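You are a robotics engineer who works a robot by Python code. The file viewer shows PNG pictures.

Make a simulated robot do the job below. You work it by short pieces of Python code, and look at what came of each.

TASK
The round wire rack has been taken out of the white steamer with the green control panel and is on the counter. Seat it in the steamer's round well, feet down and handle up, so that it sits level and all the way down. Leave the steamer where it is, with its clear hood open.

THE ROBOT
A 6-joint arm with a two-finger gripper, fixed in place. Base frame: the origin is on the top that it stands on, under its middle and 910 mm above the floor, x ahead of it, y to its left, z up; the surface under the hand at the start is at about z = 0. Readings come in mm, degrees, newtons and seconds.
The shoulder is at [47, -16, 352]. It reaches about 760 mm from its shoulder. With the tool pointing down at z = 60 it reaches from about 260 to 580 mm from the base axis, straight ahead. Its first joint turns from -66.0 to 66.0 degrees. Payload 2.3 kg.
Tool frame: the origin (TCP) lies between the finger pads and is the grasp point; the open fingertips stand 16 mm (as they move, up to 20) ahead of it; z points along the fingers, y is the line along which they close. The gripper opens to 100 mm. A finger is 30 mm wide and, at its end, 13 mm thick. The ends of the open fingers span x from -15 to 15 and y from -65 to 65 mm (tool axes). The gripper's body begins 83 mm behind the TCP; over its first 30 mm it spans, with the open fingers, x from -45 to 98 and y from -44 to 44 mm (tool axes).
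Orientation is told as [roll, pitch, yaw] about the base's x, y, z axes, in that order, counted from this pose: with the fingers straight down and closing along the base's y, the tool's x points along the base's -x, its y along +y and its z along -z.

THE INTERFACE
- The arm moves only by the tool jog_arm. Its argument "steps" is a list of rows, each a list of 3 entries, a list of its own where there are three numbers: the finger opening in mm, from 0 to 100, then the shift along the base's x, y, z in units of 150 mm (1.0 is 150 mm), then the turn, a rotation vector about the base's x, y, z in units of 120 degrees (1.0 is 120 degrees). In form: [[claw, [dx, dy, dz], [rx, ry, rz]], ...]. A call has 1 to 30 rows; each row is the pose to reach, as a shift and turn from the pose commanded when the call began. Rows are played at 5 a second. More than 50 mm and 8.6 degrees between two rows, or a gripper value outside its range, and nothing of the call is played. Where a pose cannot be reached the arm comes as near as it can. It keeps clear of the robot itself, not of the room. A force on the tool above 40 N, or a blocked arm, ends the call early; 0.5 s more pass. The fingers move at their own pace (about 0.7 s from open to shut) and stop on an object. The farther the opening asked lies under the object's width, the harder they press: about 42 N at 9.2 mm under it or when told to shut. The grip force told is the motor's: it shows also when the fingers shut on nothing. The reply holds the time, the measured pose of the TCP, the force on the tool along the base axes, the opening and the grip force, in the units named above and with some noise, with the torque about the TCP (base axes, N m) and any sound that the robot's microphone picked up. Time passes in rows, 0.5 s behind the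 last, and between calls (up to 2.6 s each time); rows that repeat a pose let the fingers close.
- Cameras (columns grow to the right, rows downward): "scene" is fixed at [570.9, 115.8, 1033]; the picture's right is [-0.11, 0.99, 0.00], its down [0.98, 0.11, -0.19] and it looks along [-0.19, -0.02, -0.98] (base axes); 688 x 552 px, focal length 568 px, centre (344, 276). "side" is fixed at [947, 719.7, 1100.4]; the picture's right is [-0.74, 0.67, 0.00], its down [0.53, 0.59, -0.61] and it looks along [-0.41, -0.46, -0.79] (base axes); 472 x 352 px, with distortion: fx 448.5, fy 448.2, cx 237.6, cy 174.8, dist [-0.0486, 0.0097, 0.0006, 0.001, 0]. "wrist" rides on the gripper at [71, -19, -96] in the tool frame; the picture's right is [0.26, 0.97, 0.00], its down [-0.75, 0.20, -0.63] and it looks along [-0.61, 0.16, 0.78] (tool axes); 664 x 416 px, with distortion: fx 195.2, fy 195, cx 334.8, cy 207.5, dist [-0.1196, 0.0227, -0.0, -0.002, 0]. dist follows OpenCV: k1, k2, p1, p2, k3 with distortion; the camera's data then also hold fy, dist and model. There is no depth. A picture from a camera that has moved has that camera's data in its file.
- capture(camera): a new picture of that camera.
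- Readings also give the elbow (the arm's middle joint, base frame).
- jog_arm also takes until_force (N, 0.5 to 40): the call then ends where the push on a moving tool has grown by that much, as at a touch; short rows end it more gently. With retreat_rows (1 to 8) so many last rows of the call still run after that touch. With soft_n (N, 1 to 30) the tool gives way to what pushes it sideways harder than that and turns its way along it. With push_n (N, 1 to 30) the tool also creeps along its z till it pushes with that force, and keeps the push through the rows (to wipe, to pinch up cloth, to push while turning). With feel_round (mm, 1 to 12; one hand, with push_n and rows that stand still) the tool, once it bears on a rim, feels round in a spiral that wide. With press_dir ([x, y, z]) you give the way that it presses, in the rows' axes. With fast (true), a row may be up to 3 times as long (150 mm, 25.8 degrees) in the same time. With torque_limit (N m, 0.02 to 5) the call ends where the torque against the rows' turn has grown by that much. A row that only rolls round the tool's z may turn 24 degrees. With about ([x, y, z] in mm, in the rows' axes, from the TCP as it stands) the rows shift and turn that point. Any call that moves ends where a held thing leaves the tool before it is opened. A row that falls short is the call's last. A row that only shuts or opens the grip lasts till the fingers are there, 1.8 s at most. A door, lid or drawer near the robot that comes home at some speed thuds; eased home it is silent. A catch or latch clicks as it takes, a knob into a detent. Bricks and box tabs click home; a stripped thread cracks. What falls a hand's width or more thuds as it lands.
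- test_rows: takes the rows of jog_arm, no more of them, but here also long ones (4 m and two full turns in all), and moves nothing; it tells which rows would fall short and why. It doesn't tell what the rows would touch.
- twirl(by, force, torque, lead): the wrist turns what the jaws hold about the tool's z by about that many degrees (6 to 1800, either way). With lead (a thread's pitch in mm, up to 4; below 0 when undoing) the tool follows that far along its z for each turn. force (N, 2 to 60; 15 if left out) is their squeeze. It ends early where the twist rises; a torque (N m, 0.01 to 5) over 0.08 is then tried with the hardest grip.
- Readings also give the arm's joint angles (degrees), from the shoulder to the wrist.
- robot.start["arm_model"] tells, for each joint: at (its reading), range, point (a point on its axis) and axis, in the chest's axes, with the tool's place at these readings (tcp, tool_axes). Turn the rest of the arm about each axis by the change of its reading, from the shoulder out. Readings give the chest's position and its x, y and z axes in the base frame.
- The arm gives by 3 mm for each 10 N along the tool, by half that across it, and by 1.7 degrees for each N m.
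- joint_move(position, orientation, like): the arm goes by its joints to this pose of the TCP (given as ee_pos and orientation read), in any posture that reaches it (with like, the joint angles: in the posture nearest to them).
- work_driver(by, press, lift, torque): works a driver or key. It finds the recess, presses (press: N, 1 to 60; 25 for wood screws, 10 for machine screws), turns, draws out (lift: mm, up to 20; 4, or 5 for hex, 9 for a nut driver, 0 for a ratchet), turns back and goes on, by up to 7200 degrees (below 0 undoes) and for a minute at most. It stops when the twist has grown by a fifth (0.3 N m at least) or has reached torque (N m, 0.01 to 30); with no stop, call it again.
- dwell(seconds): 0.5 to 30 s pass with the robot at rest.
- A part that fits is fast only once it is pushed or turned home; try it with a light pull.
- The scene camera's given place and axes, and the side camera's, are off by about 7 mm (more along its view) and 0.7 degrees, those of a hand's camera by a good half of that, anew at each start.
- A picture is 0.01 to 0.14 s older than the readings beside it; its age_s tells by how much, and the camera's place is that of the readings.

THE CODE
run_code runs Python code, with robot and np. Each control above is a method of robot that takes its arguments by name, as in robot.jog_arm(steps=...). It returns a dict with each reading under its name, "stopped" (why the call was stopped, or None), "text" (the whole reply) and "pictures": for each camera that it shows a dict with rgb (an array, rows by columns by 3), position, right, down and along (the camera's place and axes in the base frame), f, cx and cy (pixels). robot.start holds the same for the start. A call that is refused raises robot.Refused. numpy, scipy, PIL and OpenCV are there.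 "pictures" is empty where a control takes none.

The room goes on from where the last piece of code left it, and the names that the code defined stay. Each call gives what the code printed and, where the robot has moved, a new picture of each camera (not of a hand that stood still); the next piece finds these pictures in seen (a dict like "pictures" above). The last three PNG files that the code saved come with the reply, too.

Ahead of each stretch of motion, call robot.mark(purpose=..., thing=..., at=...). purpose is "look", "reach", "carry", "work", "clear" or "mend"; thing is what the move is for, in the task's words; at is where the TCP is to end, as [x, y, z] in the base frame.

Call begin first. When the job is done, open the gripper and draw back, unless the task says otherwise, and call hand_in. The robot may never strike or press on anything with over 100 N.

Request:
begin()

```text
The code runs in /workdir/runs/start0.
clock: 0.0
ee_pos: [345.5, -120.3, 300.7]
orientation: [-0.1, -0.2, 0.0]
wrist_force: [-0.4, -0.3, 1.1]
moment: [-0.03, 0.0, 0.0]
width: 100.1
grip_force: 0.1
joint angles: [18.9, 14.9, 0.0, 110.2, 0.0, 54.8, -18.9]
elbow: [143.9, -51.2, 631.8]
chest position: [0.1, -0.5, 352.7]
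chest axes: [[1.0, -0.0004, 0.0], [0.0004, 1.0, 0.0], [0.0, 0.0, 1.0]]
at 0 s; pictures: scene, wrist, side
```

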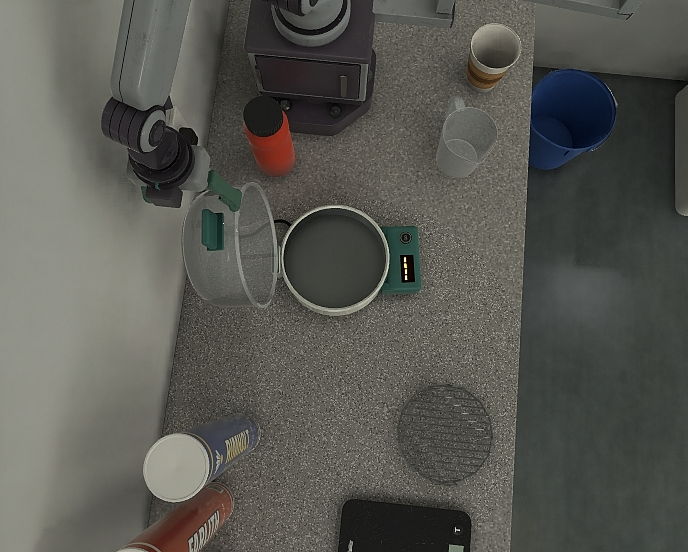

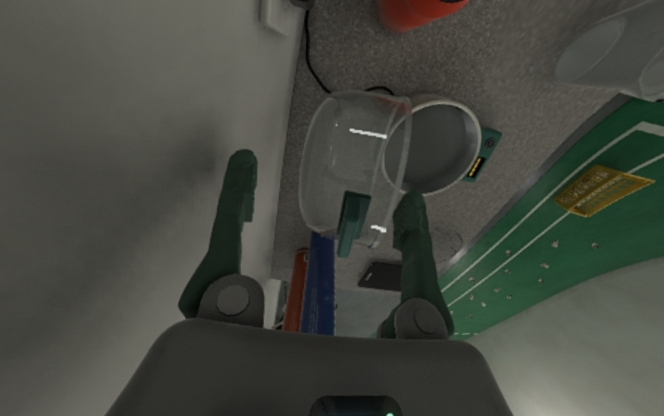

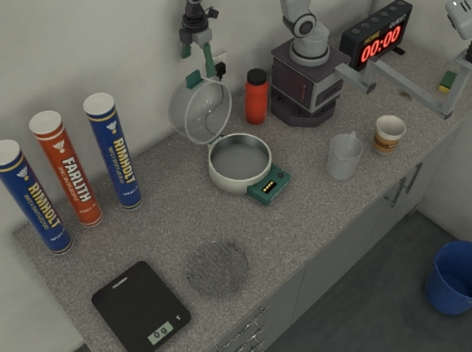

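```python
from PIL import Image
import cv2
print(robot.start.keys())
print(robot.start['arm_model'])
P=robot.start['pictures']
for k,v in P.items(): print(k,{a:b for a,b in v.items() if a!='rgb'})
def crop(img,box,s,name):
    im=Image.fromarray(img).crop(box); im=im.resize((im.width*s,im.height*s),Image.BICUBIC); im.save(name)
crop(P['scene']['rgb'],(385,370,510,495),8,'a.png')
crop(P['side']['rgb'],(175,225,265,310),10,'b.png')
crop(P['scene']['rgb'],(170,160,440,340),4,'c.png')
```

```text
dict_keys(['stopped', 'text', 'clock', 'ee_pos', 'orientation', 'wrist_force', 'moment', 'width', 'grip_force', 'joint angles', 'elbow', 'chest position', 'chest axes', 'pictures', 'arm_model'])
{'at': [18.95, 14.88, 0.0, 110.24, -0.04, 54.77, -18.92], 'range': [[-64.0, 64.0], [-84.0, 118.0], [0.0, 0.0], [2.0, 147.0], [-164.0, 164.0], [-115.0, 115.0], [-172.0, 172.0]], 'point': [[0.0, 0.0, -112.0], [47.3, -16.2, 0.0], [68.9, -23.7, 86.1], [143.2, -49.2, 280.4], [217.6, -74.7, 257.0], [345.4, -118.6, 161.9], [345.5, -118.7, 98.9]], 'axis': [[0.0, 0.0, -1.0], [0.3247, 0.9458, 0.0], [0.0, 0.0, 0.0], [0.3247, 0.9458, 0.0], [0.7736, -0.2656, -0.5753], [0.3243, 0.946, -0.0006], [0.0017, -0.0012, -1.0]], 'slides': [False, False, False, False, False, False, False], 'tcp': [345.8, -118.8, -51.1], 'tool_axes': [[-1.0, 0.0, -0.0017], [0.0, 1.0, -0.0012], [0.0017, -0.0012, -1.0]]}
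scene {'position': array([ 570.9,  115.8, 1033. ]), 'right': array([-0.1072,  0.9942,  0.    ]), 'down': array([ 0.9765,  0.1053, -0.1883]), 'along': array([-0.1872, -0.0202, -0.9821]), 'f': 568.0, 'cx': 344.0, 'cy': 276.0, 'age_s': 0.077}
wrist {'position': array([ 274.2, -136.8,  396.7]), 'right': array([-0.2586,  0.966 , -0.0015]), 'down': array([0.7491, 0.2015, 0.6311]), 'along': array([ 0.61  ,  0.1621, -0.7757]), 'f': 195.2, 'cx': 334.8, 'cy': 207.5, 'fy': 195.0, 'dist': array([-0.1196,  0.0227, -0.    , -0.002 ,  0.    ]), 'model': 'radial', 'age_s': 0.07}
side {'position': array([ 947. ,  719.7, 1100.4]), 'right': array([-0.7437,  0.6685,  0.    ]), 'down': array([ 0.5284,  0.5878, -0.6127]), 'along': array([-0.4096, -0.4556, -0.7903]), 'f': 448.5, 'cx': 237.6, 'cy': 174.8, 'fy': 448.2, 'dist': array([-0.0486,  0.0097,  0.0006,  0.001 ,  0.    ]), 'model': 'radial', 'age_s': 0.092}
at 0 s; pictures: a.png, b.png, c.png
```

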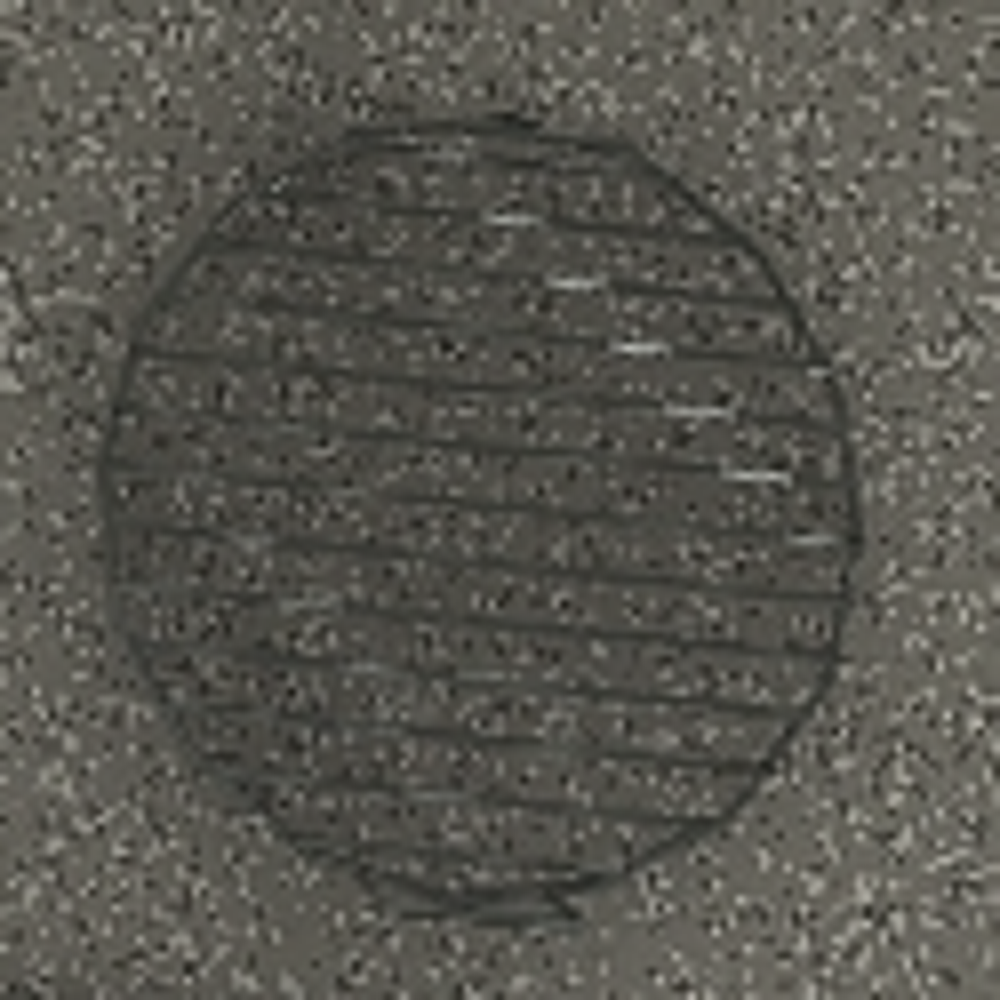

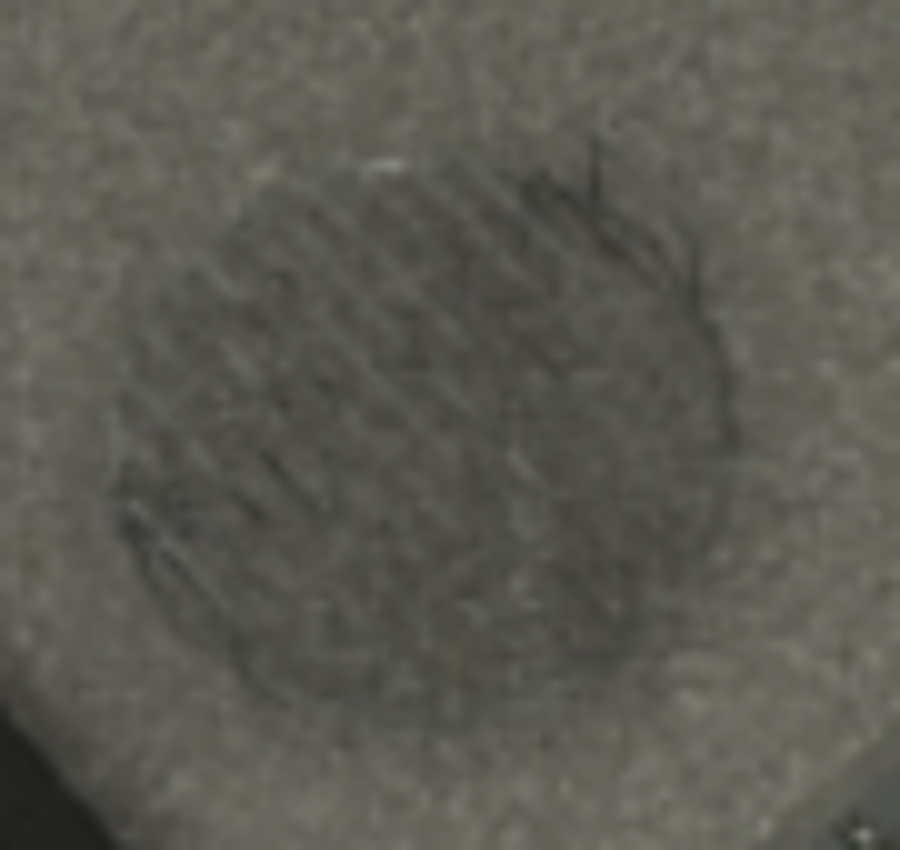

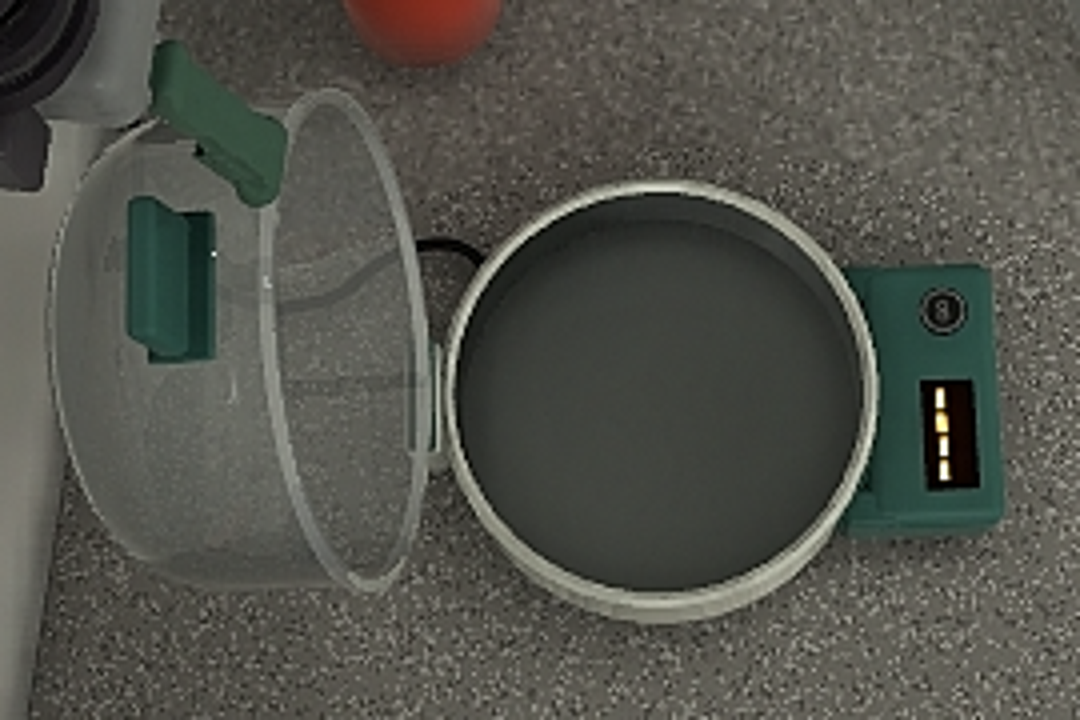

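```python
def avg(cam,n=16):
    ims=[]
    for i in range(n):
        r=robot.capture(camera=cam); p=r['pictures'][cam]; ims.append(p['rgb'].astype(float))
    q=dict(p); q['rgb']=np.mean(ims,0); return q
S=avg('scene'); D=avg('side',24); W=avg('wrist',12)
def crop(img,box,s,name,st=True):
    a=np.asarray(img,float)[box[1]:box[3],box[0]:box[2]]
    a=cv2.resize(a,None,fx=s,fy=s,interpolation=cv2.INTER_CUBIC)
    if st:
        lo,hi=np.percentile(a,[0.2,99.8]); a=(a-lo)/(hi-lo)*255
    Image.fromarray(np.clip(a,0,255).astype(np.uint8)).save(name)
crop(S['rgb'],(385,370,510,495),8,'a.png')
crop(D['rgb'],(175,225,265,310),10,'b.png')
crop(W['rgb'],(410,215,480,275),12,'c.png')
```

```text
at 0 s; pictures: a.png, b.png, c.png
```

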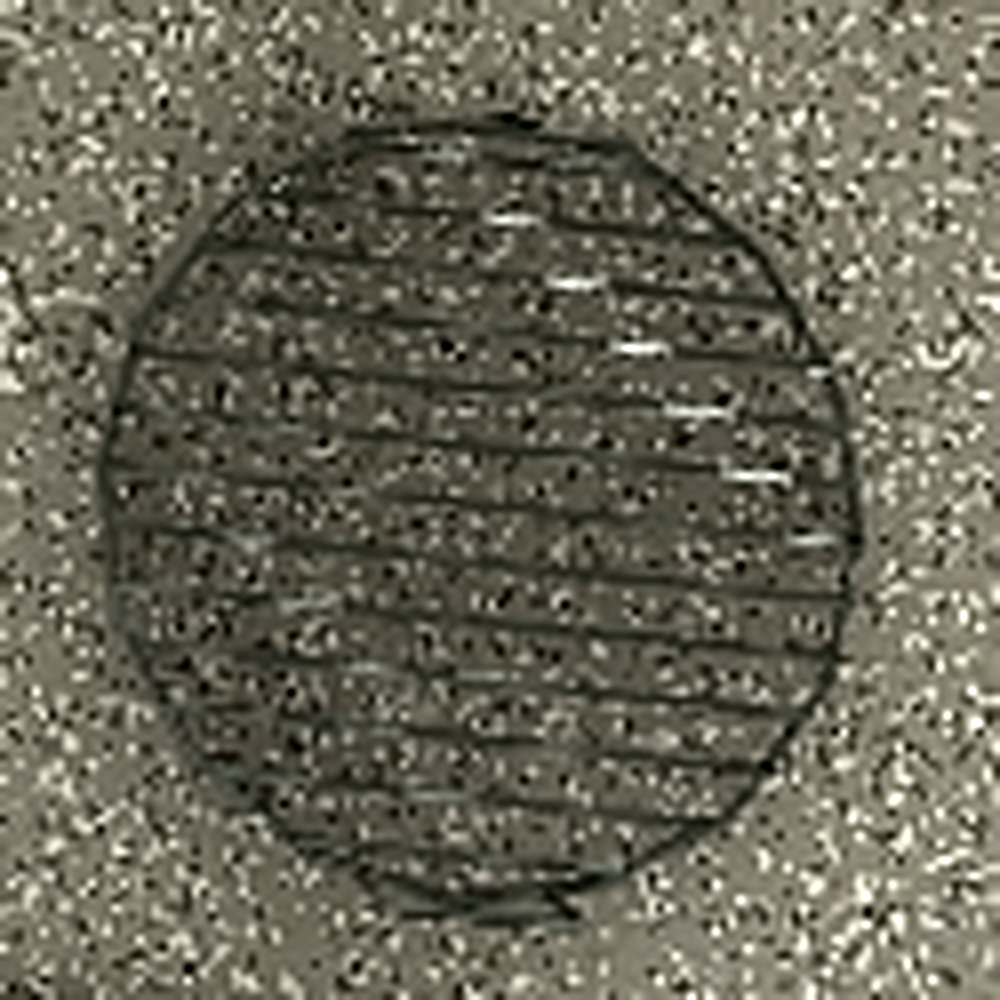

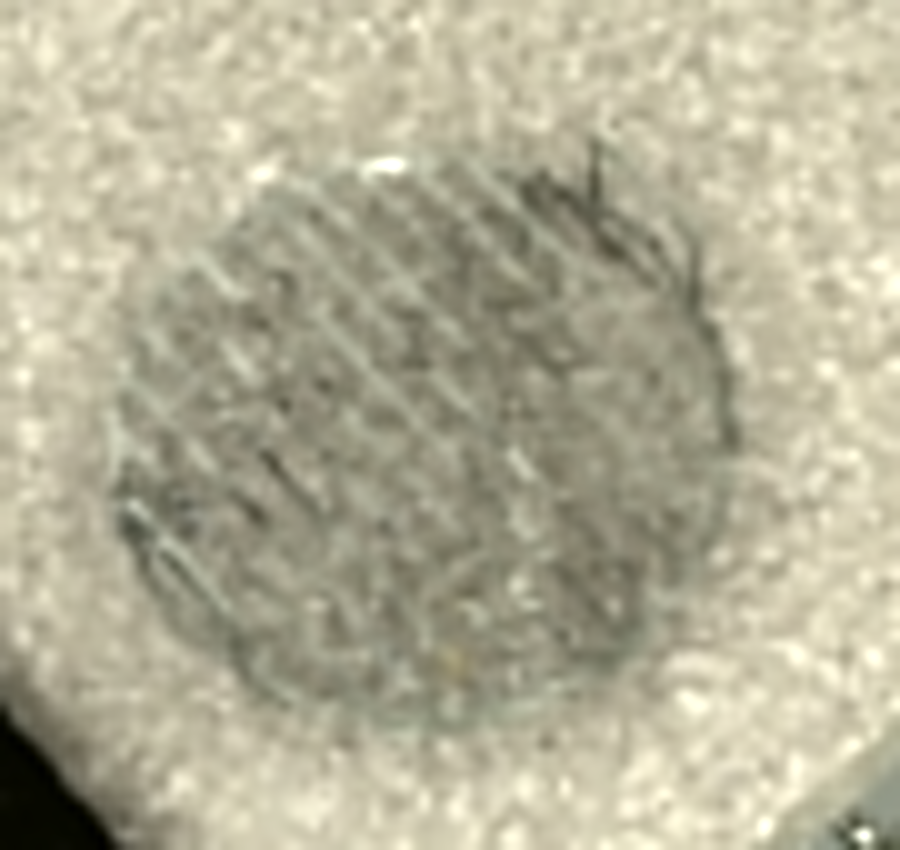

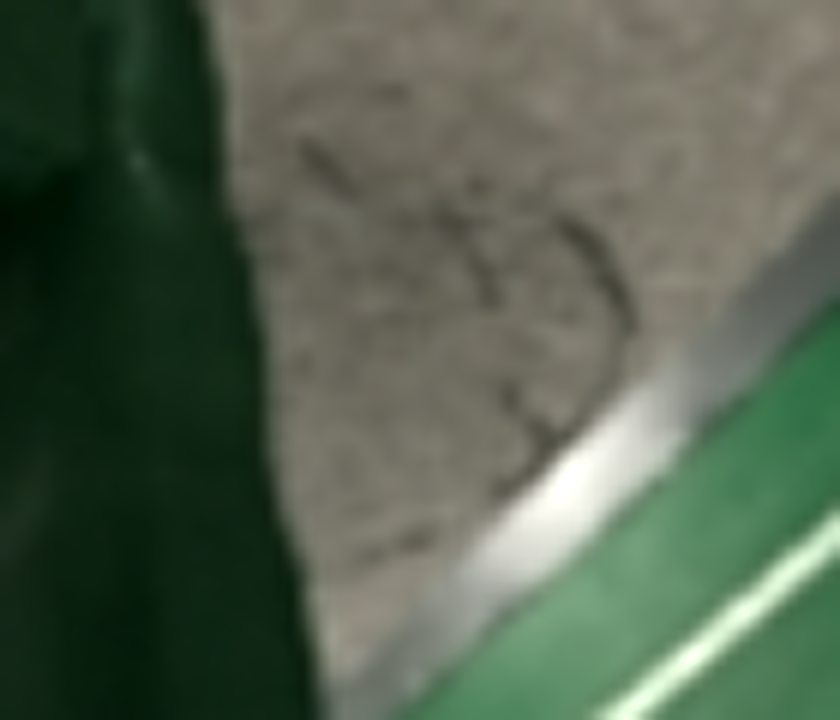

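```python
from scipy.spatial.transform import Rotation as Rot
from scipy.optimize import least_squares
def KD(c):
    K=np.array([[c['f'],0,c['cx']],[0,c.get('fy',c['f']),c['cy']],[0,0,1.]]); return K,np.array(c.get('dist',np.zeros(5)),float)
def ray(c,u,v):
    K,d=KD(c); 
    x,y=cv2.undistortPointsIter(np.array([[[u,v]]],float),K,d,None,None,(3,100,1e-9))[0,0] if hasattr(cv2,'undistortPointsIter') else cv2.undistortPoints(np.array([[[u,v]]],float),K,d)[0,0]
    r=c['along']+x*c['right']+y*c['down']; return r/np.linalg.norm(r)
def onz(c,u,v,z):
    r=ray(c,u,v); return c['position']+r*(z-c['position'][2])/r[2]
def proj(c,p):
    p=np.atleast_2d(p)-c['position']; q=np.stack([p@c['right'],p@c['down'],p@c['along']],1)
    K,d=KD(c); return cv2.projectPoints(q.astype(float),np.zeros(3),np.zeros(3),K,d)[0][:,0]
def tri(obs):
    A=np.zeros((3,3));b=np.zeros(3)
    for c,u,v in obs:
        r=ray(c,u,v);M=np.eye(3)-np.outer(r,r);A+=M;b+=M@c['position']
    p=np.linalg.solve(A,b); return p,[np.linalg.norm(np.cross(p-c['position'],ray(c,u,v))) for c,u,v in obs]
np.set_printoptions(precision=1,suppress=True)
s=lambda x,y:(385+(x+.5)/8-.5,370+(y+.5)/8-.5)
d=lambda x,y:(175+(x+.5)/10-.5,225+(y+.5)/10-.5)
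print('centre',tri([(S,*s(480,515)),(D,*d(425,440))]))
for z in (0,15,30):
    print(z,[onz(S,*s(*p),z) for p in [(103,480),(858,540),(500,125),(470,900)]])
print('near loop',tri([(S,*s(425,135)),(D,*d(600,125))]),tri([(S,*s(630,150)),(D,*d(692,240))]))
print('far loop',tri([(S,*s(385,905)),(D,*d(125,495))]),tri([(S,*s(580,915)),(D,*d(228,615))]))
crop(D['rgb'],(155,55,305,215),6,'b.png',False)
crop(W['rgb'],(290,70,520,270),4,'c.png',False)
```

```text
centre (array([635.9, 295.4,  25. ]), [np.float64(1.509779433918398), np.float64(1.5097794339182944)])
0 [array([637.6, 217.6,   0. ]), array([632.6, 383.5,   0. ]), array([551.7, 298.8,   0. ]), array([716.8, 304.5,   0. ])]
15 [array([636.6, 216.1,  15. ]), array([631.7, 379.6,  15. ]), array([552. , 296.2,  15. ]), array([714.6, 301.7,  15. ])]
30 [array([635.7, 214.6,  30. ]), array([630.8, 375.8,  30. ]), array([552.2, 293.5,  30. ]), array([712.5, 299. ,  30. ])]
near loop (array([556.2, 272.1,  65.6]), [np.float64(0.563069987756534), np.float64(0.5630699877565167)]) (array([557.3, 313.8,  62.7]), [np.float64(2.5664495506005056), np.float64(2.5664495506006286)])
far loop (array([712.4, 273.9,  66.5]), [np.float64(2.645717501699714), np.float64(2.6457175016995067)]) (array([711.5, 314.1,  60.9]), [np.float64(3.32772031715945), np.float64(3.327720317159351)])
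at 0 s; pictures: b.png, c.png
```

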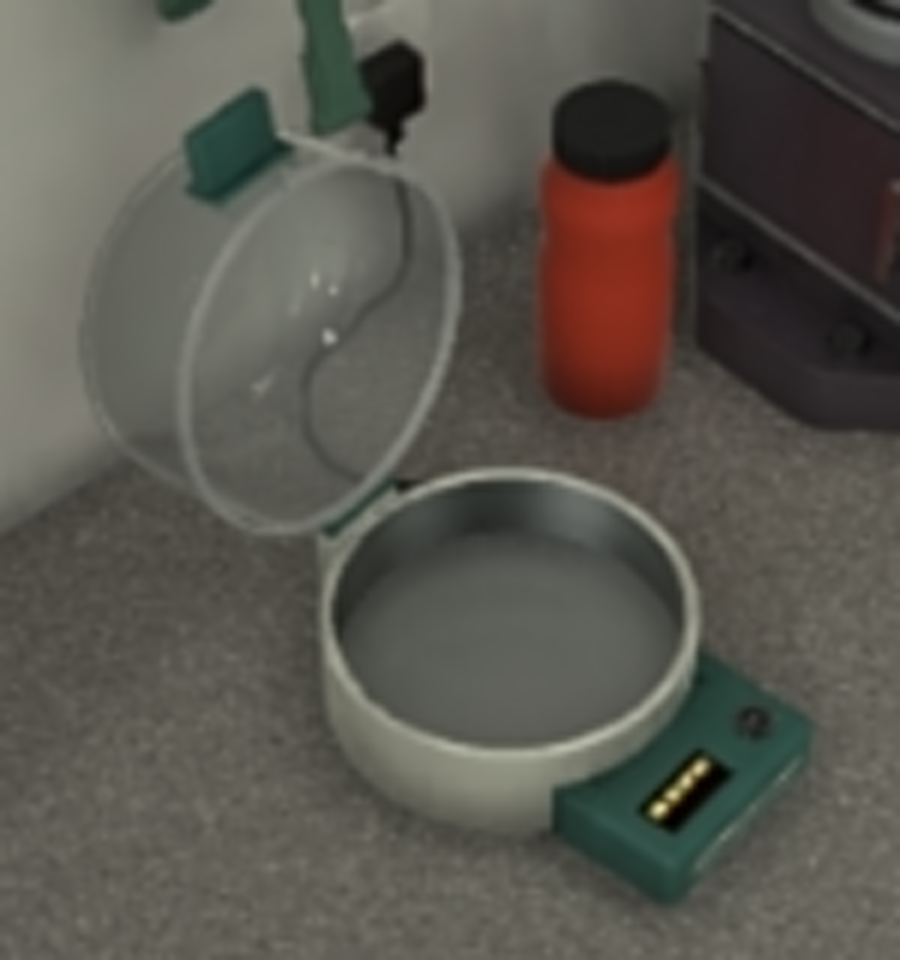

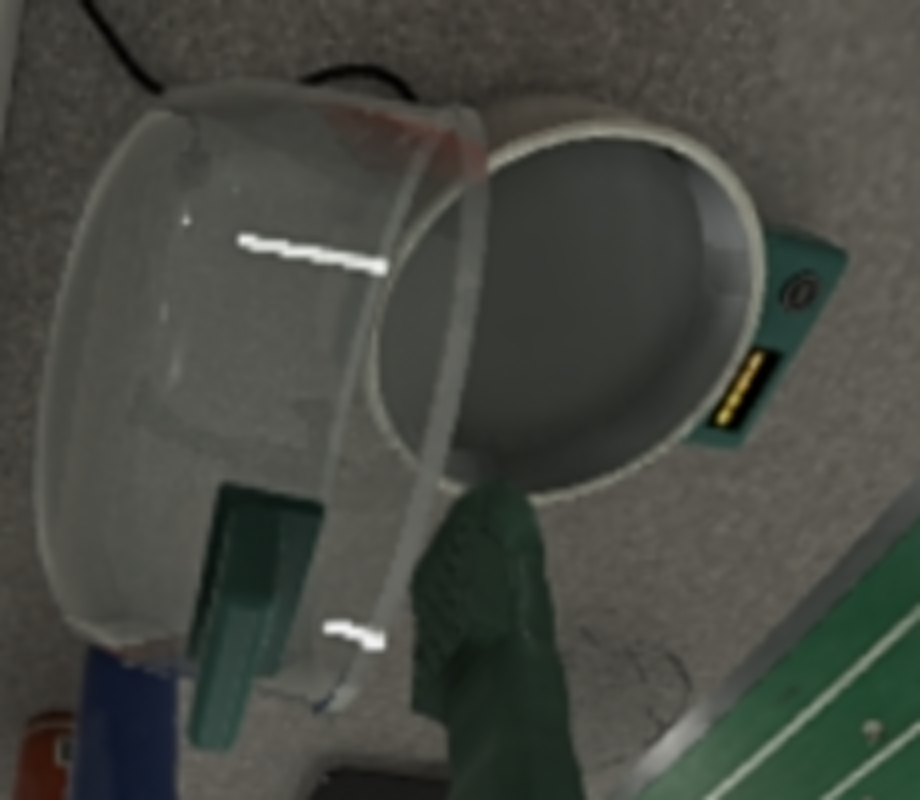

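```python
from scipy.ndimage import map_coordinates
def gray(c): return np.asarray(c['rgb'],float).mean(2)
def circ(cx,cy,z,r,t): return np.stack([cx+r*np.cos(t),cy+r*np.sin(t),np.full_like(t,z)],1)
print(tri([(S,170+662/4,160+392/4),(D,155+510/6,55+610/6)]))
def ridge(c,g0,ts,span=9):
    G=gray(c); out=[]
    for t in ts:
        rs=np.linspace(g0[3]-span,g0[3]+span,73)
        pts=np.stack([g0[0]+rs*np.cos(t),g0[1]+rs*np.sin(t),np.full_like(rs,g0[2])],1)
        uv=proj(c,pts); v=map_coordinates(G,[uv[:,1],uv[:,0]],order=3)
        i=np.argmax(np.gradient(v)); out.append(uv[i])
    return np.array(out)
c0,_=tri([(S,170+662/4,160+392/4),(D,155+510/6,55+610/6)])
g0=[*c0,87]
ts=np.radians(np.arange(0,360,5.))
E={'S':(S,ridge(S,g0,ts)),'D':(D,ridge(D,g0,ts)),'W':(W,ridge(W,g0,np.radians(np.arange(10,190,5.))))}
def fitc(c,uv,z):
    p=np.array([onz(c,u,v,z) for u,v in uv])
    r=least_squares(lambda q:np.hypot(p[:,0]-q[0],p[:,1]-q[1])-q[2],[p[:,0].mean(),p[:,1].mean(),85],loss='soft_l1',f_scale=.5)
    return r.x,np.median(abs(r.fun))
for z in (60,65,70,75,80):
    print(z,[(k,*fitc(c,uv,z)) for k,(c,uv) in E.items()])
def over(c,box,s,name,sets,st=False):
    a=np.asarray(c['rgb'],float)[box[1]:box[3],box[0]:box[2]]
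    a=cv2.resize(a,None,fx=s,fy=s,interpolation=cv2.INTER_CUBIC)
    if st:
        lo,hi=np.percentile(a,[0.2,99.8]); a=(a-lo)/(hi-lo)*255
    a=np.ascontiguousarray(np.clip(a,0,255).astype(np.uint8))
    cols=[(255,0,0),(0,255,0),(0,128,255),(255,255,0),(255,0,255),(0,255,255)]
    for i,p in enumerate(sets):
        p=np.atleast_2d(p); uv=proj(c,p) if p.shape[1]==3 else p
        for u,v in uv: cv2.circle(a,(int((u+.5-box[0])*s),int((v+.5-box[1])*s)),1,cols[i%6],-1)
    Image.fromarray(a).save(name)
over(S,(270,195,400,325),7,'a.png',[E['S'][1]])
over(D,(200,125,300,210),9,'b.png',[E['D'][1]])
```

```text
(array([357.6,  77. ,  65.4]), [np.float64(1.4643924765347338), np.float64(1.4643924765346823)])
60 [('S', array([353.1,  75.2,  90.1]), np.float64(0.23246362643106977)), ('D', array([355.4,  69.6,  89.6]), np.float64(0.2270356322411473)), ('W', array([366.6,  75.5,  89.3]), np.float64(0.39502892566041936))]
65 [('S', array([354.2,  75.4,  89.7]), np.float64(0.23210696335762293)), ('D', array([358.2,  72.7,  89.2]), np.float64(0.2259485938236665)), ('W', array([365.2,  72.4,  87.9]), np.float64(0.3890669225718284))]
70 [('S', array([355.3,  75.6,  89.2]), np.float64(0.2318183383203518)), ('D', array([361. ,  75.9,  88.8]), np.float64(0.22486136726968198)), ('W', array([363.8,  69.2,  86.6]), np.float64(0.3831040668663306))]
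75 [('S', array([356.4,  75.8,  88.8]), np.float64(0.2315290053425869)), ('D', array([363.9,  79. ,  88.4]), np.float64(0.22377394197259548)), ('W', array([362.5,  66.1,  85.3]), np.float64(0.37714032945027043))]
80 [('S', array([357.5,  76. ,  88.3]), np.float64(0.23123895642400072)), ('D', array([366.7,  82.1,  87.9]), np.float64(0.22268633033307594)), ('W', array([361.1,  62.9,  83.9]), np.float64(0.3711756705241527))]
at 0 s; pictures: a.png, b.png
```

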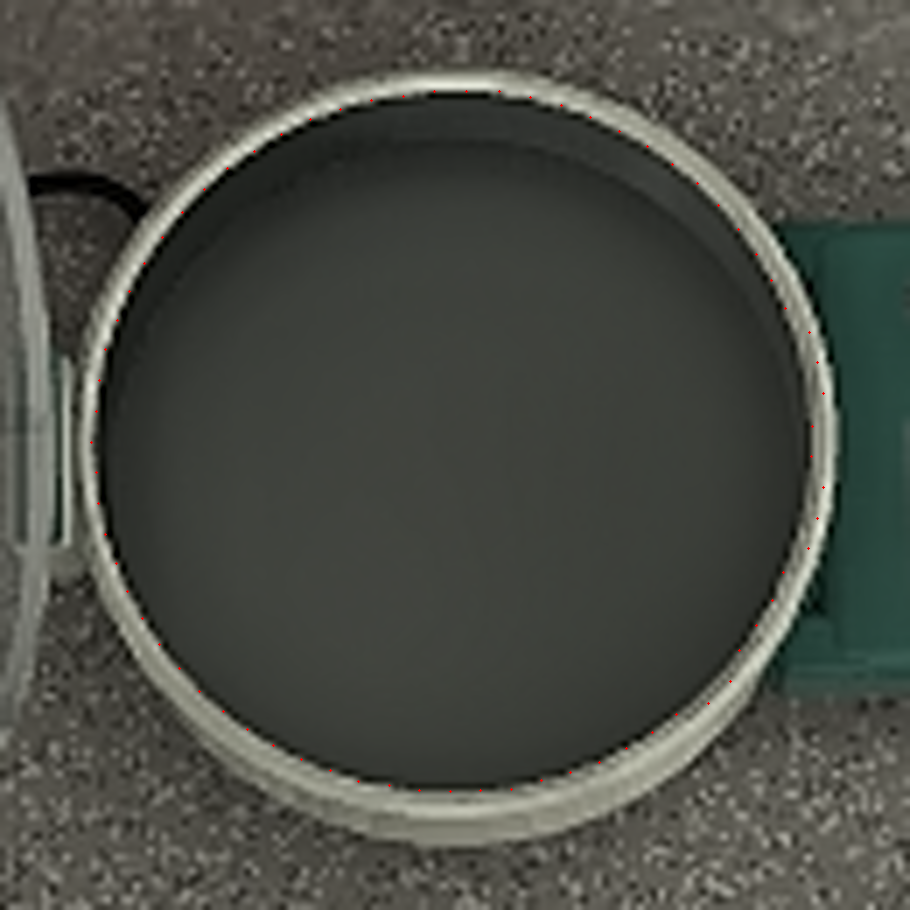

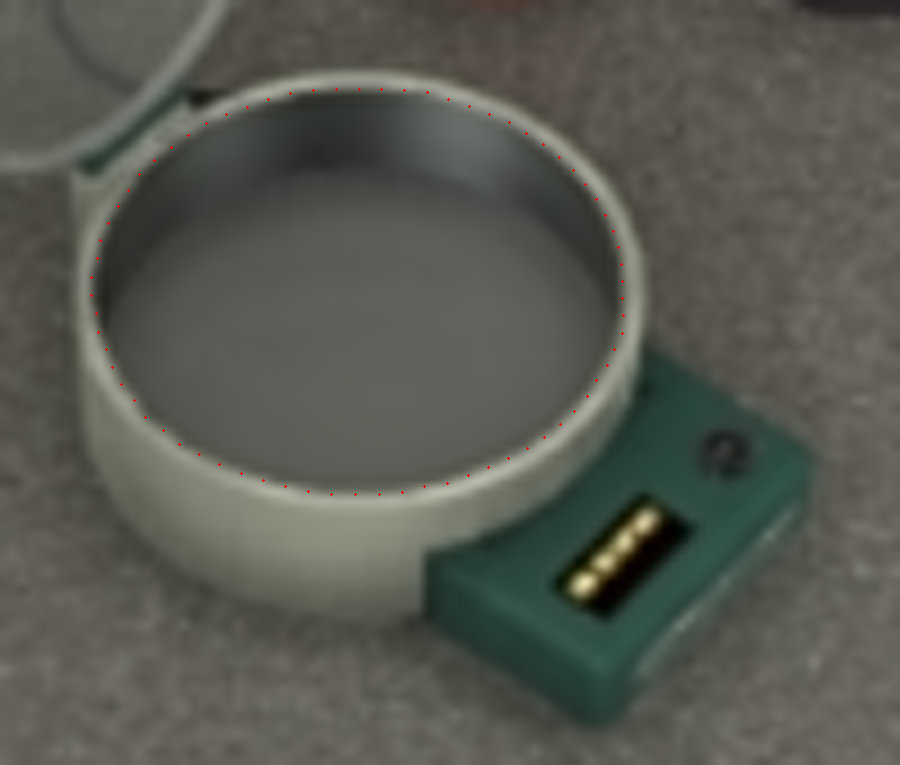

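```python
for z in (15,20,25,30,35):
    p=onz(D,200+345/9-.5,125+168/9-.5,z); q=onz(S,270+455/7-.5,195+140/7-.5,z)
    print(z,np.hypot(p[0]-358.2,p[1]-72.7),np.hypot(q[0]-354.2,q[1]-75.4))
s4=lambda x,y:(170+x/4-.5,160+y/4-.5); d6=lambda x,y:(155+x/6-.5,55+y/6-.5); w4=lambda x,y:(290+x/4-.5,70+y/4-.5)
print('hood handle top',tri([(S,*s4(140,270)),(D,*d6(222,108))]))
print('hood rim top',tri([(S,*s4(268,295)),(D,*d6(262,195))]))
print('cup',tri([(S,470,131),(D,346,146)]),'bottle',tri([(S,263,116),(D,257,75)]),'tube',tri([(S,177,466),(D,99,104)]))
am=robot.start['arm_model']; CP=np.array(robot.start['chest position']); CA=np.array(robot.start['chest axes'])
R0=np.diag([-1.,1,-1])
def fk(q,allp=False):
    R=np.eye(3);t=np.zeros(3);pts=[]
    for i in range(7):
        a=np.array(am['axis'][i]);p=np.array(am['point'][i]); pts.append(R@p+t+CP)
        if np.linalg.norm(a)==0: continue
        Ri=Rot.from_rotvec(a/np.linalg.norm(a)*np.radians(q[i]-am['at'][i])).as_matrix()
        t=t+R@(p-Ri@p);R=R@Ri
    out=(R@np.array(am['tcp'])+t+CP,R@np.array(am['tool_axes']).T)
    return out+(np.array(pts),) if allp else out
idx=[0,1,3,4,5,6]; rg=np.array(am['range'])[idx]
def ik(p,R,q0=None):
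    q0=np.array(am['at'] if q0 is None else q0,float)
    def f(x):
        q=q0.copy();q[idx]=x;pp,RR=fk(q)
        return np.r_[pp-p,200*Rot.from_matrix(RR@R.T).as_rotvec()]
    r=least_squares(f,np.clip(q0[idx],rg[:,0]+.1,rg[:,1]-.1),bounds=(rg[:,0],rg[:,1])); q=q0.copy();q[idx]=r.x
    return q,np.linalg.norm(r.fun)
def Rz(a): return Rot.from_euler('z',a,degrees=True).as_matrix()
def Ry(a): return Rot.from_euler('y',a,degrees=True).as_matrix()
def Rx(a): return Rot.from_euler('x',a,degrees=True).as_matrix()
for tilt in (10,15,20,25,30,35,45):
    print('tilt',tilt,ik(np.array([556,293,62.]),Ry(-tilt)@R0),ik(np.array([556,293,130.]),Ry(-tilt)@R0)[1])
    for yaw in (0,-30,-45,-60,-75,-90):
        p=np.array([359,74,88.])+Rz(yaw)@np.array([-78,0,0])
        print('   ',yaw,p,*ik(p,Rz(yaw)@Ry(-tilt)@R0))
```

```text
15 96.5372350967323 92.09538412092462
20 92.0685855193926 90.5629297237617
25 87.60048646459934 89.03053785066945
30 83.1330266981783 87.49821178667658
35 78.66631513575821 85.96595505088558
hood handle top (array([385.8, -92.8, 298.7]), [np.float64(1.4579004815214134), np.float64(1.4579004815211045)])
hood rim top (array([387.2, -57.3, 271.5]), [np.float64(6.171682353504338), np.float64(6.171682353504324)])
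cup (array([121.7, 284.6, 113. ]), [np.float64(4.148404723581756), np.float64(4.148404723581919)]) bottle (array([165.2, -58.6, 188.5]), [np.float64(0.6042213362288513), np.float64(0.6042213362288565)]) tube (array([677.2, -55.6, 390. ]), [np.float64(1.3127621219125862), np.float64(1.3127621219126904)])
tilt 10 (array([-29.5,  93.6,   0. ,  11.1,  -5.4,  65.3,  31.2]), np.float64(6.638291347180732)) 2.512627892721732
    0 [281.  74.  88.] [-17.   45.9   0.  146.4   7.8 -22.1   9.5] 8.424007759168147e-14
    -30 [291.5 113.   88. ] [-27.   45.6   0.  138.1  42.8 -12.4  14.5] 5.352480413279889e-13
    -45 [303.8 129.2  88. ] [-29.3  46.2   0.  131.5  87.6  -9.6 -13.5] 3.090765329268506e-13
    -60 [320.  141.5  88. ] [-30.   47.5   0.  124.1 -50.2  13.1 139.5] 1.8392804493855384e-13
    -75 [338.8 149.3  88. ] [-29.4  49.3   0.  116.3 -30.4  19.4 133.6] 3.6034856085773084e-13
    -90 [359. 152.  88.] [-27.8  51.5   0.  108.6 -20.5  26.1 136.8] 2.79042755102703e-13
tilt 15 (array([ -31.7,   82.4,    0. ,   38.4,  164. ,  -45.5, -138.1]), np.float64(14.54526878327303)) 5.959474697025027e-13
    0 [281.  74.  88.] [-18.3  47.2   0.  147.   10.5 -27.    8.5] 9.61925836036075
    -30 [291.5 113.   88. ] [-30.1  46.5   0.  140.1  43.1 -19.1  17.7] 1.363886522265603e-12
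    -45 [303.8 129.2  88. ] [-32.5  47.    0.  132.4  80.  -14.9  -2.6] 1.9242935342640835e-13
    -60 [320.  141.5  88. ] [-33.   48.3   0.  123.8 119.6 -17.3 -27.6] 2.4756315322581936e-13
    -75 [338.8 149.3  88. ] [-32.   50.4   0.  114.8 142.3 -23.9 -37.1] 8.903775972397243e-12
    -90 [359. 152.  88.] [-30.   52.9   0.  106.  154.5 -31.3 -36.9] 2.0583932398310253e-13
tilt 20 (array([ -31.3,   81. ,    0. ,   42.3,  164. ,  -40.5, -138. ]), np.float64(0.3314108604062959)) 1.295798781244681e-11
    0 [281.  74.  88.] [-20.   48.9   0.  147.   13.6 -31.6   7.7] 20.53391312479413
    -30 [291.5 113.   88. ] [-33.3  48.    0.  141.7  44.6 -25.8  20.2] 1.3123000784879004e-13
    -45 [303.8 129.2  88. ] [-35.7  48.1   0.  132.8  78.1 -20.2   2.8] 3.6883772493032045e-13
    -60 [320.  141.5  88. ] [-35.9  49.5   0.  123.1 114.6 -22.  -20. ] 1.1977871694355324e-11
    -75 [338.8 149.3  88. ] [-34.5  51.8   0.  113.  137.9 -28.7 -30.9] 1.0455147476395345e-13
    -90 [359. 152.  88.] [-32.1  54.7   0.  103.  151.1 -36.8 -32.4] 4.1383675123839234e-13
tilt 25 (array([ -32.2,   78. ,    0. ,   51.3,  154.6,  -31.7, -128.3]), np.float64(1.264894757764748e-12)) 2.011748837625459e-13
    0 [281.  74.  88.] [-22.1  51.1   0.  147.   16.8 -37.    7.7] 30.818990890628438
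    -30 [291.5 113.   88. ] [-36.6  50.    0.  142.8  46.8 -32.2  22.5] 1.323608449541638e-12
    -45 [303.8 129.2  88. ] [-38.8  49.7   0.  132.9  78.3 -25.4   6.1] 5.232277635383046e-12
    -60 [320.  141.5  88. ] [-38.7  51.    0.  122.2 112.2 -26.8 -15. ] 2.420744379636728e-13
    -75 [338.8 149.3  88. ] [-36.9  53.5   0.  111.  135.1 -33.7 -26.5] 1.3744661688368743e-13
    -90 [359. 152.  88.] [-34.   56.8   0.   99.9 148.7 -42.4 -29.2] 6.787479112600833e-14
tilt 30 (array([ -33.1,   76.3,    0. ,   58.1,  140. ,  -25.2, -113.3]), np.float64(1.5455780831553163e-13)) 4.506360831488099e-13
    0 [281.  74.  88.] [-25.   54.3   0.  147.   20.4 -43.7   8.6] 40.132190257158676
    -30 [291.5 113.   88. ] [-39.9  52.4   0.  143.5  49.4 -38.2  24.6] 2.0227140255280876e-11
    -45 [303.8 129.2  88. ] [-41.9  51.6   0.  132.7  79.6 -30.5   8.4] 1.1195507847642256e-12
    -60 [320.  141.5  88. ] [-41.3  52.9   0.  120.9 111.3 -31.8 -11.7] 4.14249240852252e-13
    -75 [338.8 149.3  88. ] [-39.1  55.6   0.  108.7 133.4 -38.9 -23.2] 1.3009750462862578e-13
    -90 [359. 152.  88.] [-35.8  59.1   0.   96.5 147.  -48.1 -26.8] 1.2155792212094252e-13
tilt 35 (array([-34.1,  75.4,   0. ,  63.4, 119.5, -21.7, -92.3]), np.float64(6.963868498868332e-13)) 3.231178535797488e-13
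    0 [281.  74.  88.] [-28.9  59.1   0.  147.   24.7 -52.7  11.1] 47.81667012315486
    -30 [291.5 113.   88. ] [-43.3  55.2   0.  143.7  52.5 -43.8  26.6] 2.2313327921761575e-13
    -45 [303.8 129.2  88. ] [-44.8  53.9   0.  132.   81.6 -35.4  10.1] 1.57126601647406e-12
    -60 [320.  141.5  88. ] [-43.8  55.    0.  119.3 111.3 -36.7  -9.3] 1.7678472452010197e-13
    -75 [338.8 149.3  88. ] [-41.1  57.8   0.  106.2 132.3 -44.1 -20.9] 2.321396795067149e-13
    -90 [359. 152.  88.] [-37.4  61.7   0.   92.8 145.7 -53.9 -25. ] 2.361378613224927e-12
tilt 45 (array([-35.9,  75.7,   0. ,  70.7,  78.2, -25.1, -49.9]), np.float64(3.0899620518261493e-13)) 2.8848820655678837e-13
    0 [281.  74.  88.] [-39.1  78.8   0.  147.   34.4 -83.4  26.2] 52.266021160937036
    -30 [291.5 113.   88. ] [-49.6  61.6   0.  142.5  59.7 -53.6  30. ] 2.3227338707689254e-13
    -45 [303.8 129.2  88. ] [-50.1  59.1   0.  129.5  86.5 -44.9  12.2] 2.5989342137545695e-13
    -60 [320.  141.5  88. ] [-48.1  60.    0.  115.3 112.4 -46.6  -6.1] 3.467432315346418e-13
    -75 [338.8 149.3  88. ] [-44.6  63.    0.  100.4 131.1 -54.6 -17.7] 4.309011640247738e-13
    -90 [359. 152.  88.] [-40.2  67.5   0.   85.  143.5 -65.4 -22.8] 1.6700093833657437e-13
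at 0 s; pictures: none, as the robot has not moved
```

```python
cmd={'p':np.array([345.5,-120.3,300.7]),'R':R0.copy(),'w':100.}
def rows_for(poses):
    return [[float(w),list(map(float,(p-cmd['p'])/150)),list(map(float,Rot.from_matrix(R@cmd['R'].T).as_rotvec(degrees=True)/120))] for w,p,R in poses]
def check(poses):
    pp,RR=cmd['p'],cmd['R'];m=[0,0]
    for w,p,R in poses:
        m[0]=max(m[0],np.linalg.norm(p-pp));m[1]=max(m[1],np.degrees(Rot.from_matrix(R@RR.T).magnitude()));pp,RR=p,R
    return m
def meas(r): return np.array(r['ee_pos']),Rot.from_euler('xyz',r['orientation'],degrees=True).as_matrix()@R0
def play(poses,**k):
    global last
    r=robot.jog_arm(steps=rows_for(poses),**k); last=r
    if r['stopped'] is None: cmd['w'],cmd['p'],cmd['R']=poses[-1]
    else: cmd['p'],cmd['R']=meas(r)
    print(r['text']); return r
def bez(ctrl,R1,w1,n,rs=(0,1),ws=(0,1)):
    from math import comb
    C=np.array([cmd['p']]+[np.array(c,float) for c in ctrl]);m=len(C)-1
    t=np.linspace(0,1,500);B=sum(comb(m,i)*(t**i*(1-t)**(m-i))[:,None]*C[i] for i in range(m+1))
    L=np.r_[0,np.cumsum(np.linalg.norm(np.diff(B,axis=0),axis=1))];L/=L[-1]
    rv=Rot.from_matrix(R1@cmd['R'].T).as_rotvec();out=[]
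    sm=lambda x:(lambda y:y*y*(3-2*y))(np.clip(x,0,1))
    for i in range(1,n+1):
        u=i/n;e=sm(u);p=np.array([np.interp(e,L,B[:,j]) for j in range(3)])
        a=sm((u-rs[0])/(rs[1]-rs[0]));b=np.clip((u-ws[0])/(ws[1]-ws[0]),0,1)
        out.append((cmd['w']+(w1-cmd['w'])*b,p,Rot.from_rotvec(rv*a).as_matrix()@cmd['R']))
    return out
Rg=Ry(-20)@R0
ps=bez([(345,-120,410),(480,270,330),(538,292,120)],Rg,76,21,rs=(.25,1),ws=(.45,.75))
print(check(ps)); print(np.array([p for w,p,R in ps]))
t=robot.test_rows(steps=rows_for(ps+[(76,np.array([556,293,62.]),Rg)])); print(t['text'])
```

```text
[np.float64(41.04757504288554), np.float64(1.8978831979587822)]
[[ 345.5 -120.1  304.5]
 [ 346.3 -117.7  315. ]
 [ 349.6 -108.3  328.9]
 [ 356.   -89.9  340.4]
 [ 365.1  -64.7  347.3]
 [ 376.   -35.   349.6]
 [ 388.3   -2.3  347.7]
 [ 401.8   32.5  342.2]
 [ 416.    68.3  333. ]
 [ 430.7  104.1  320.6]
 [ 445.7  139.   305. ]
 [ 460.6  172.   286.6]
 [ 475.2  202.2  265.6]
 [ 488.9  228.7  242.5]
 [ 501.5  250.6  218.2]
 [ 512.6  267.3  193.6]
 [ 521.8  279.   170.4]
 [ 528.9  286.2  150. ]
 [ 534.   290.   133.9]
 [ 537.   291.6  123.6]
 [ 538.   292.   120. ]]
every row is in reach
at 0 s; pictures: scene, wrist, side
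```

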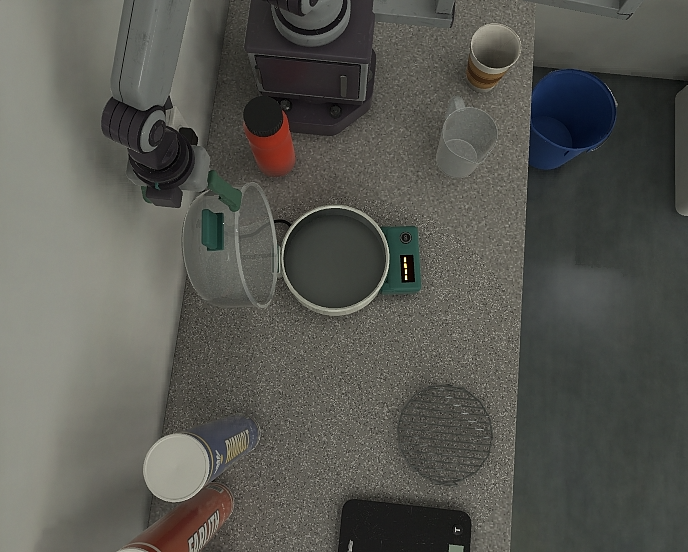

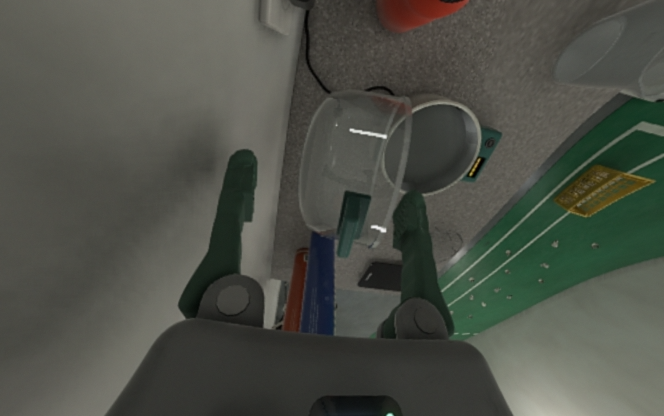

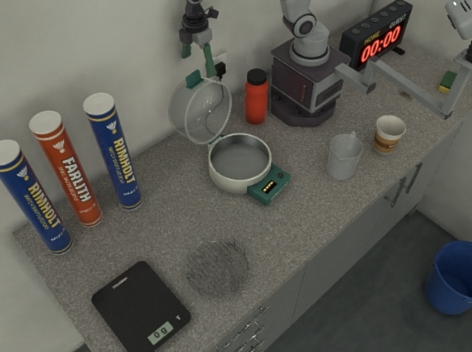

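```python
robot.mark(purpose='reach',thing='round wire rack (near handle)',at=[556,293,64])
r=play(ps)
W1=avg('wrist',8);S1=avg('scene',6);D1=avg('side',10);r1=r
crop(W1['rgb'],(200,90,480,330),4,'a.png')
```

```text
clock: 4.6
ee_pos: [538.9, 293.3, 120.2]
orientation: [0.0, -19.9, 0.0]
wrist_force: [-0.6, 0.3, -0.2]
moment: [0.0, -0.02, 0.03]
width: 75.4
grip_force: 0.1
joint angles: [-32.2, 68.3, 0.0, 56.4, -16.5, 39.4, 43.6]
elbow: [281.6, 181.3, 438.1]
joints allow a turn about the tool's z of: [130.0, -210.0]
chest position: [0.1, -0.5, 352.7]
chest axes: [[1.0, 0.0, 0.0], [0.0, 1.0, 0.0], [0.0, 0.0, 1.0]]
at 5 s; pictures: scene, wrist, side, a.png
```

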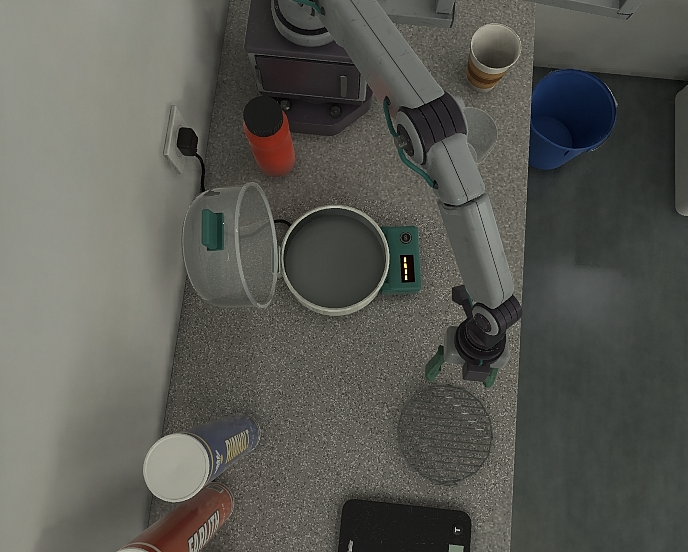

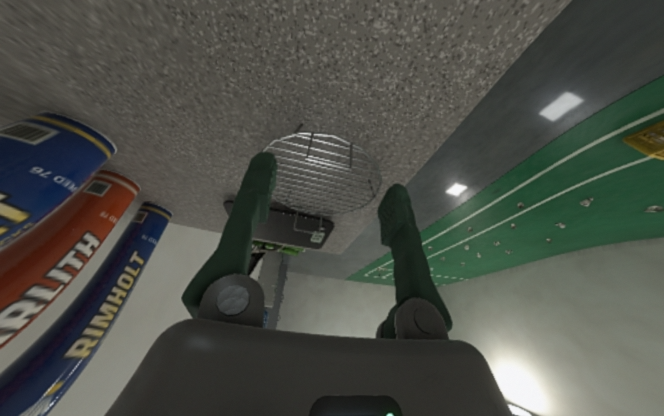

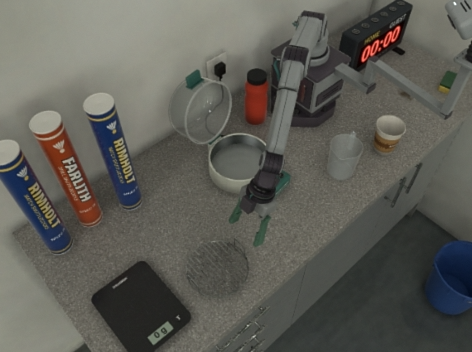

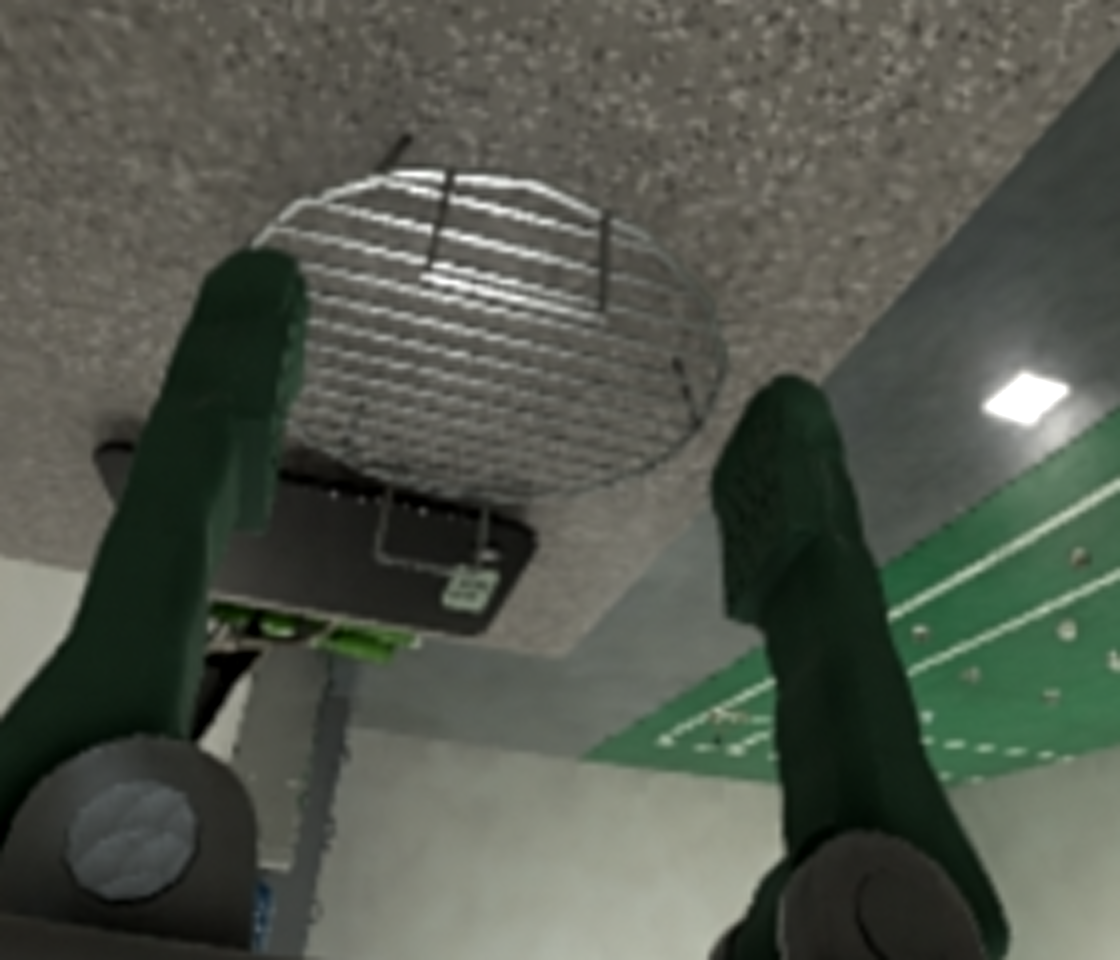

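```python
crop(W1['rgb'],(255,110,395,245),8,'a.png')
w=lambda x,y:(200+(x+.5)/4-.5,90+(y+.5)/4-.5)
print('nl',tri([(W1,*w(429,272)),(S,*s(425,135)),(D,*d(600,125))]))
print('nr',tri([(W1,*w(603,317)),(S,*s(630,150)),(D,*d(692,240))]))
print('fl',tri([(W1,*w(379,556)),(S,*s(385,905)),(D,*d(125,495))]))
for nm,a,b in (('L',(451,173),(429,272)),('R',(606,212),(603,317)),('FL',(389,485),(379,556))):
    for z in (18,22,26):
        p=onz(W1,*w(*a),z); rr=ray(W1,*w(*b)); k=np.dot((p-W1['position'])[:2],rr[:2])/np.dot(rr[:2],rr[:2]); print(nm,p,W1['position']+k*rr)
for a,b in (((409,136),(378,173)),((677,360),(700,422))):
    p=onz(W1,*w(*a),1); rr=ray(W1,*w(*b)); k=np.dot((p-W1['position'])[:2],rr[:2])/np.dot(rr[:2],rr[:2]); print('foot',p,W1['position']+k*rr)
uv=[w(*p) for p in [(256,243),(298,204),(390,175),(460,176),(535,186),(650,240),(715,330),(723,375),(700,425),(650,463),(590,485),(530,496)]]
for z in (15,20,25,30): print(z,fitc(W1,uv,z))
p1,R1=meas(r1)
def fing(p,R,wd,tip=18):
    o=[]
    for sg in (-1,1):
        for z in np.arange(-20,tip,1.): o+= [[15,sg*wd/2,z],[-15,sg*wd/2,z]]
        for x in np.arange(-15,15,1.): o+=[[x,sg*wd/2,tip],[x,sg*wd/2,0]]
    return np.array(o)@R.T+p
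over(W1,(220,130,440,270),5,'b.png',[fing(p1,R1,75.4)],True)
over(S1,(410,320,520,410),9,'c.png',[fing(p1,R1,75.4)],True)
```

```text
nl (array([556.7, 271.2,  67.7]), [np.float64(2.1201826271038593), np.float64(0.21146409685862053), np.float64(1.9318541572446515)])
nr (array([558.5, 312. ,  65.8]), [np.float64(4.258349072066051), np.float64(4.247944090448925), np.float64(2.5145802428066863)])
fl (array([712.3, 272. ,  65.2]), [np.float64(3.2589672952179303), np.float64(3.9996461524785167), np.float64(2.0477255510422694)])
L [571.2 268.4  18. ] [571.2 268.7  54.6]
L [568.  268.5  22. ] [568.  268.9  57.7]
L [564.8 268.6  26. ] [564.8 269.   60.8]
R [571.  310.5  18. ] [570.8 311.1  56.2]
R [567.8 309.6  22. ] [567.6 310.2  59.3]
R [564.6 308.7  26. ] [564.4 309.3  62.4]
FL [742.2 266.1  18. ] [742.2 268.2  52.1]
FL [734.9 266.3  22. ] [735.  268.3  55.3]
FL [727.6 266.5  26. ] [727.7 268.4  58.5]
foot [575.8 254.7   1. ] [575.  250.   20.1]
foot [640.1 359.1   1. ] [637.  365.9  28.9]
15 (array([655.8, 289.4,  84.9]), np.float64(0.5543726153566269))
20 (array([649.4, 288.9,  82.5]), np.float64(0.539255407292913))
25 (array([643. , 288.4,  80. ]), np.float64(0.5241007396857924))
30 (array([636.6, 288. ,  77.5]), np.float64(0.5089069111115592))
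at 5 s; pictures: a.png, b.png, c.png
```

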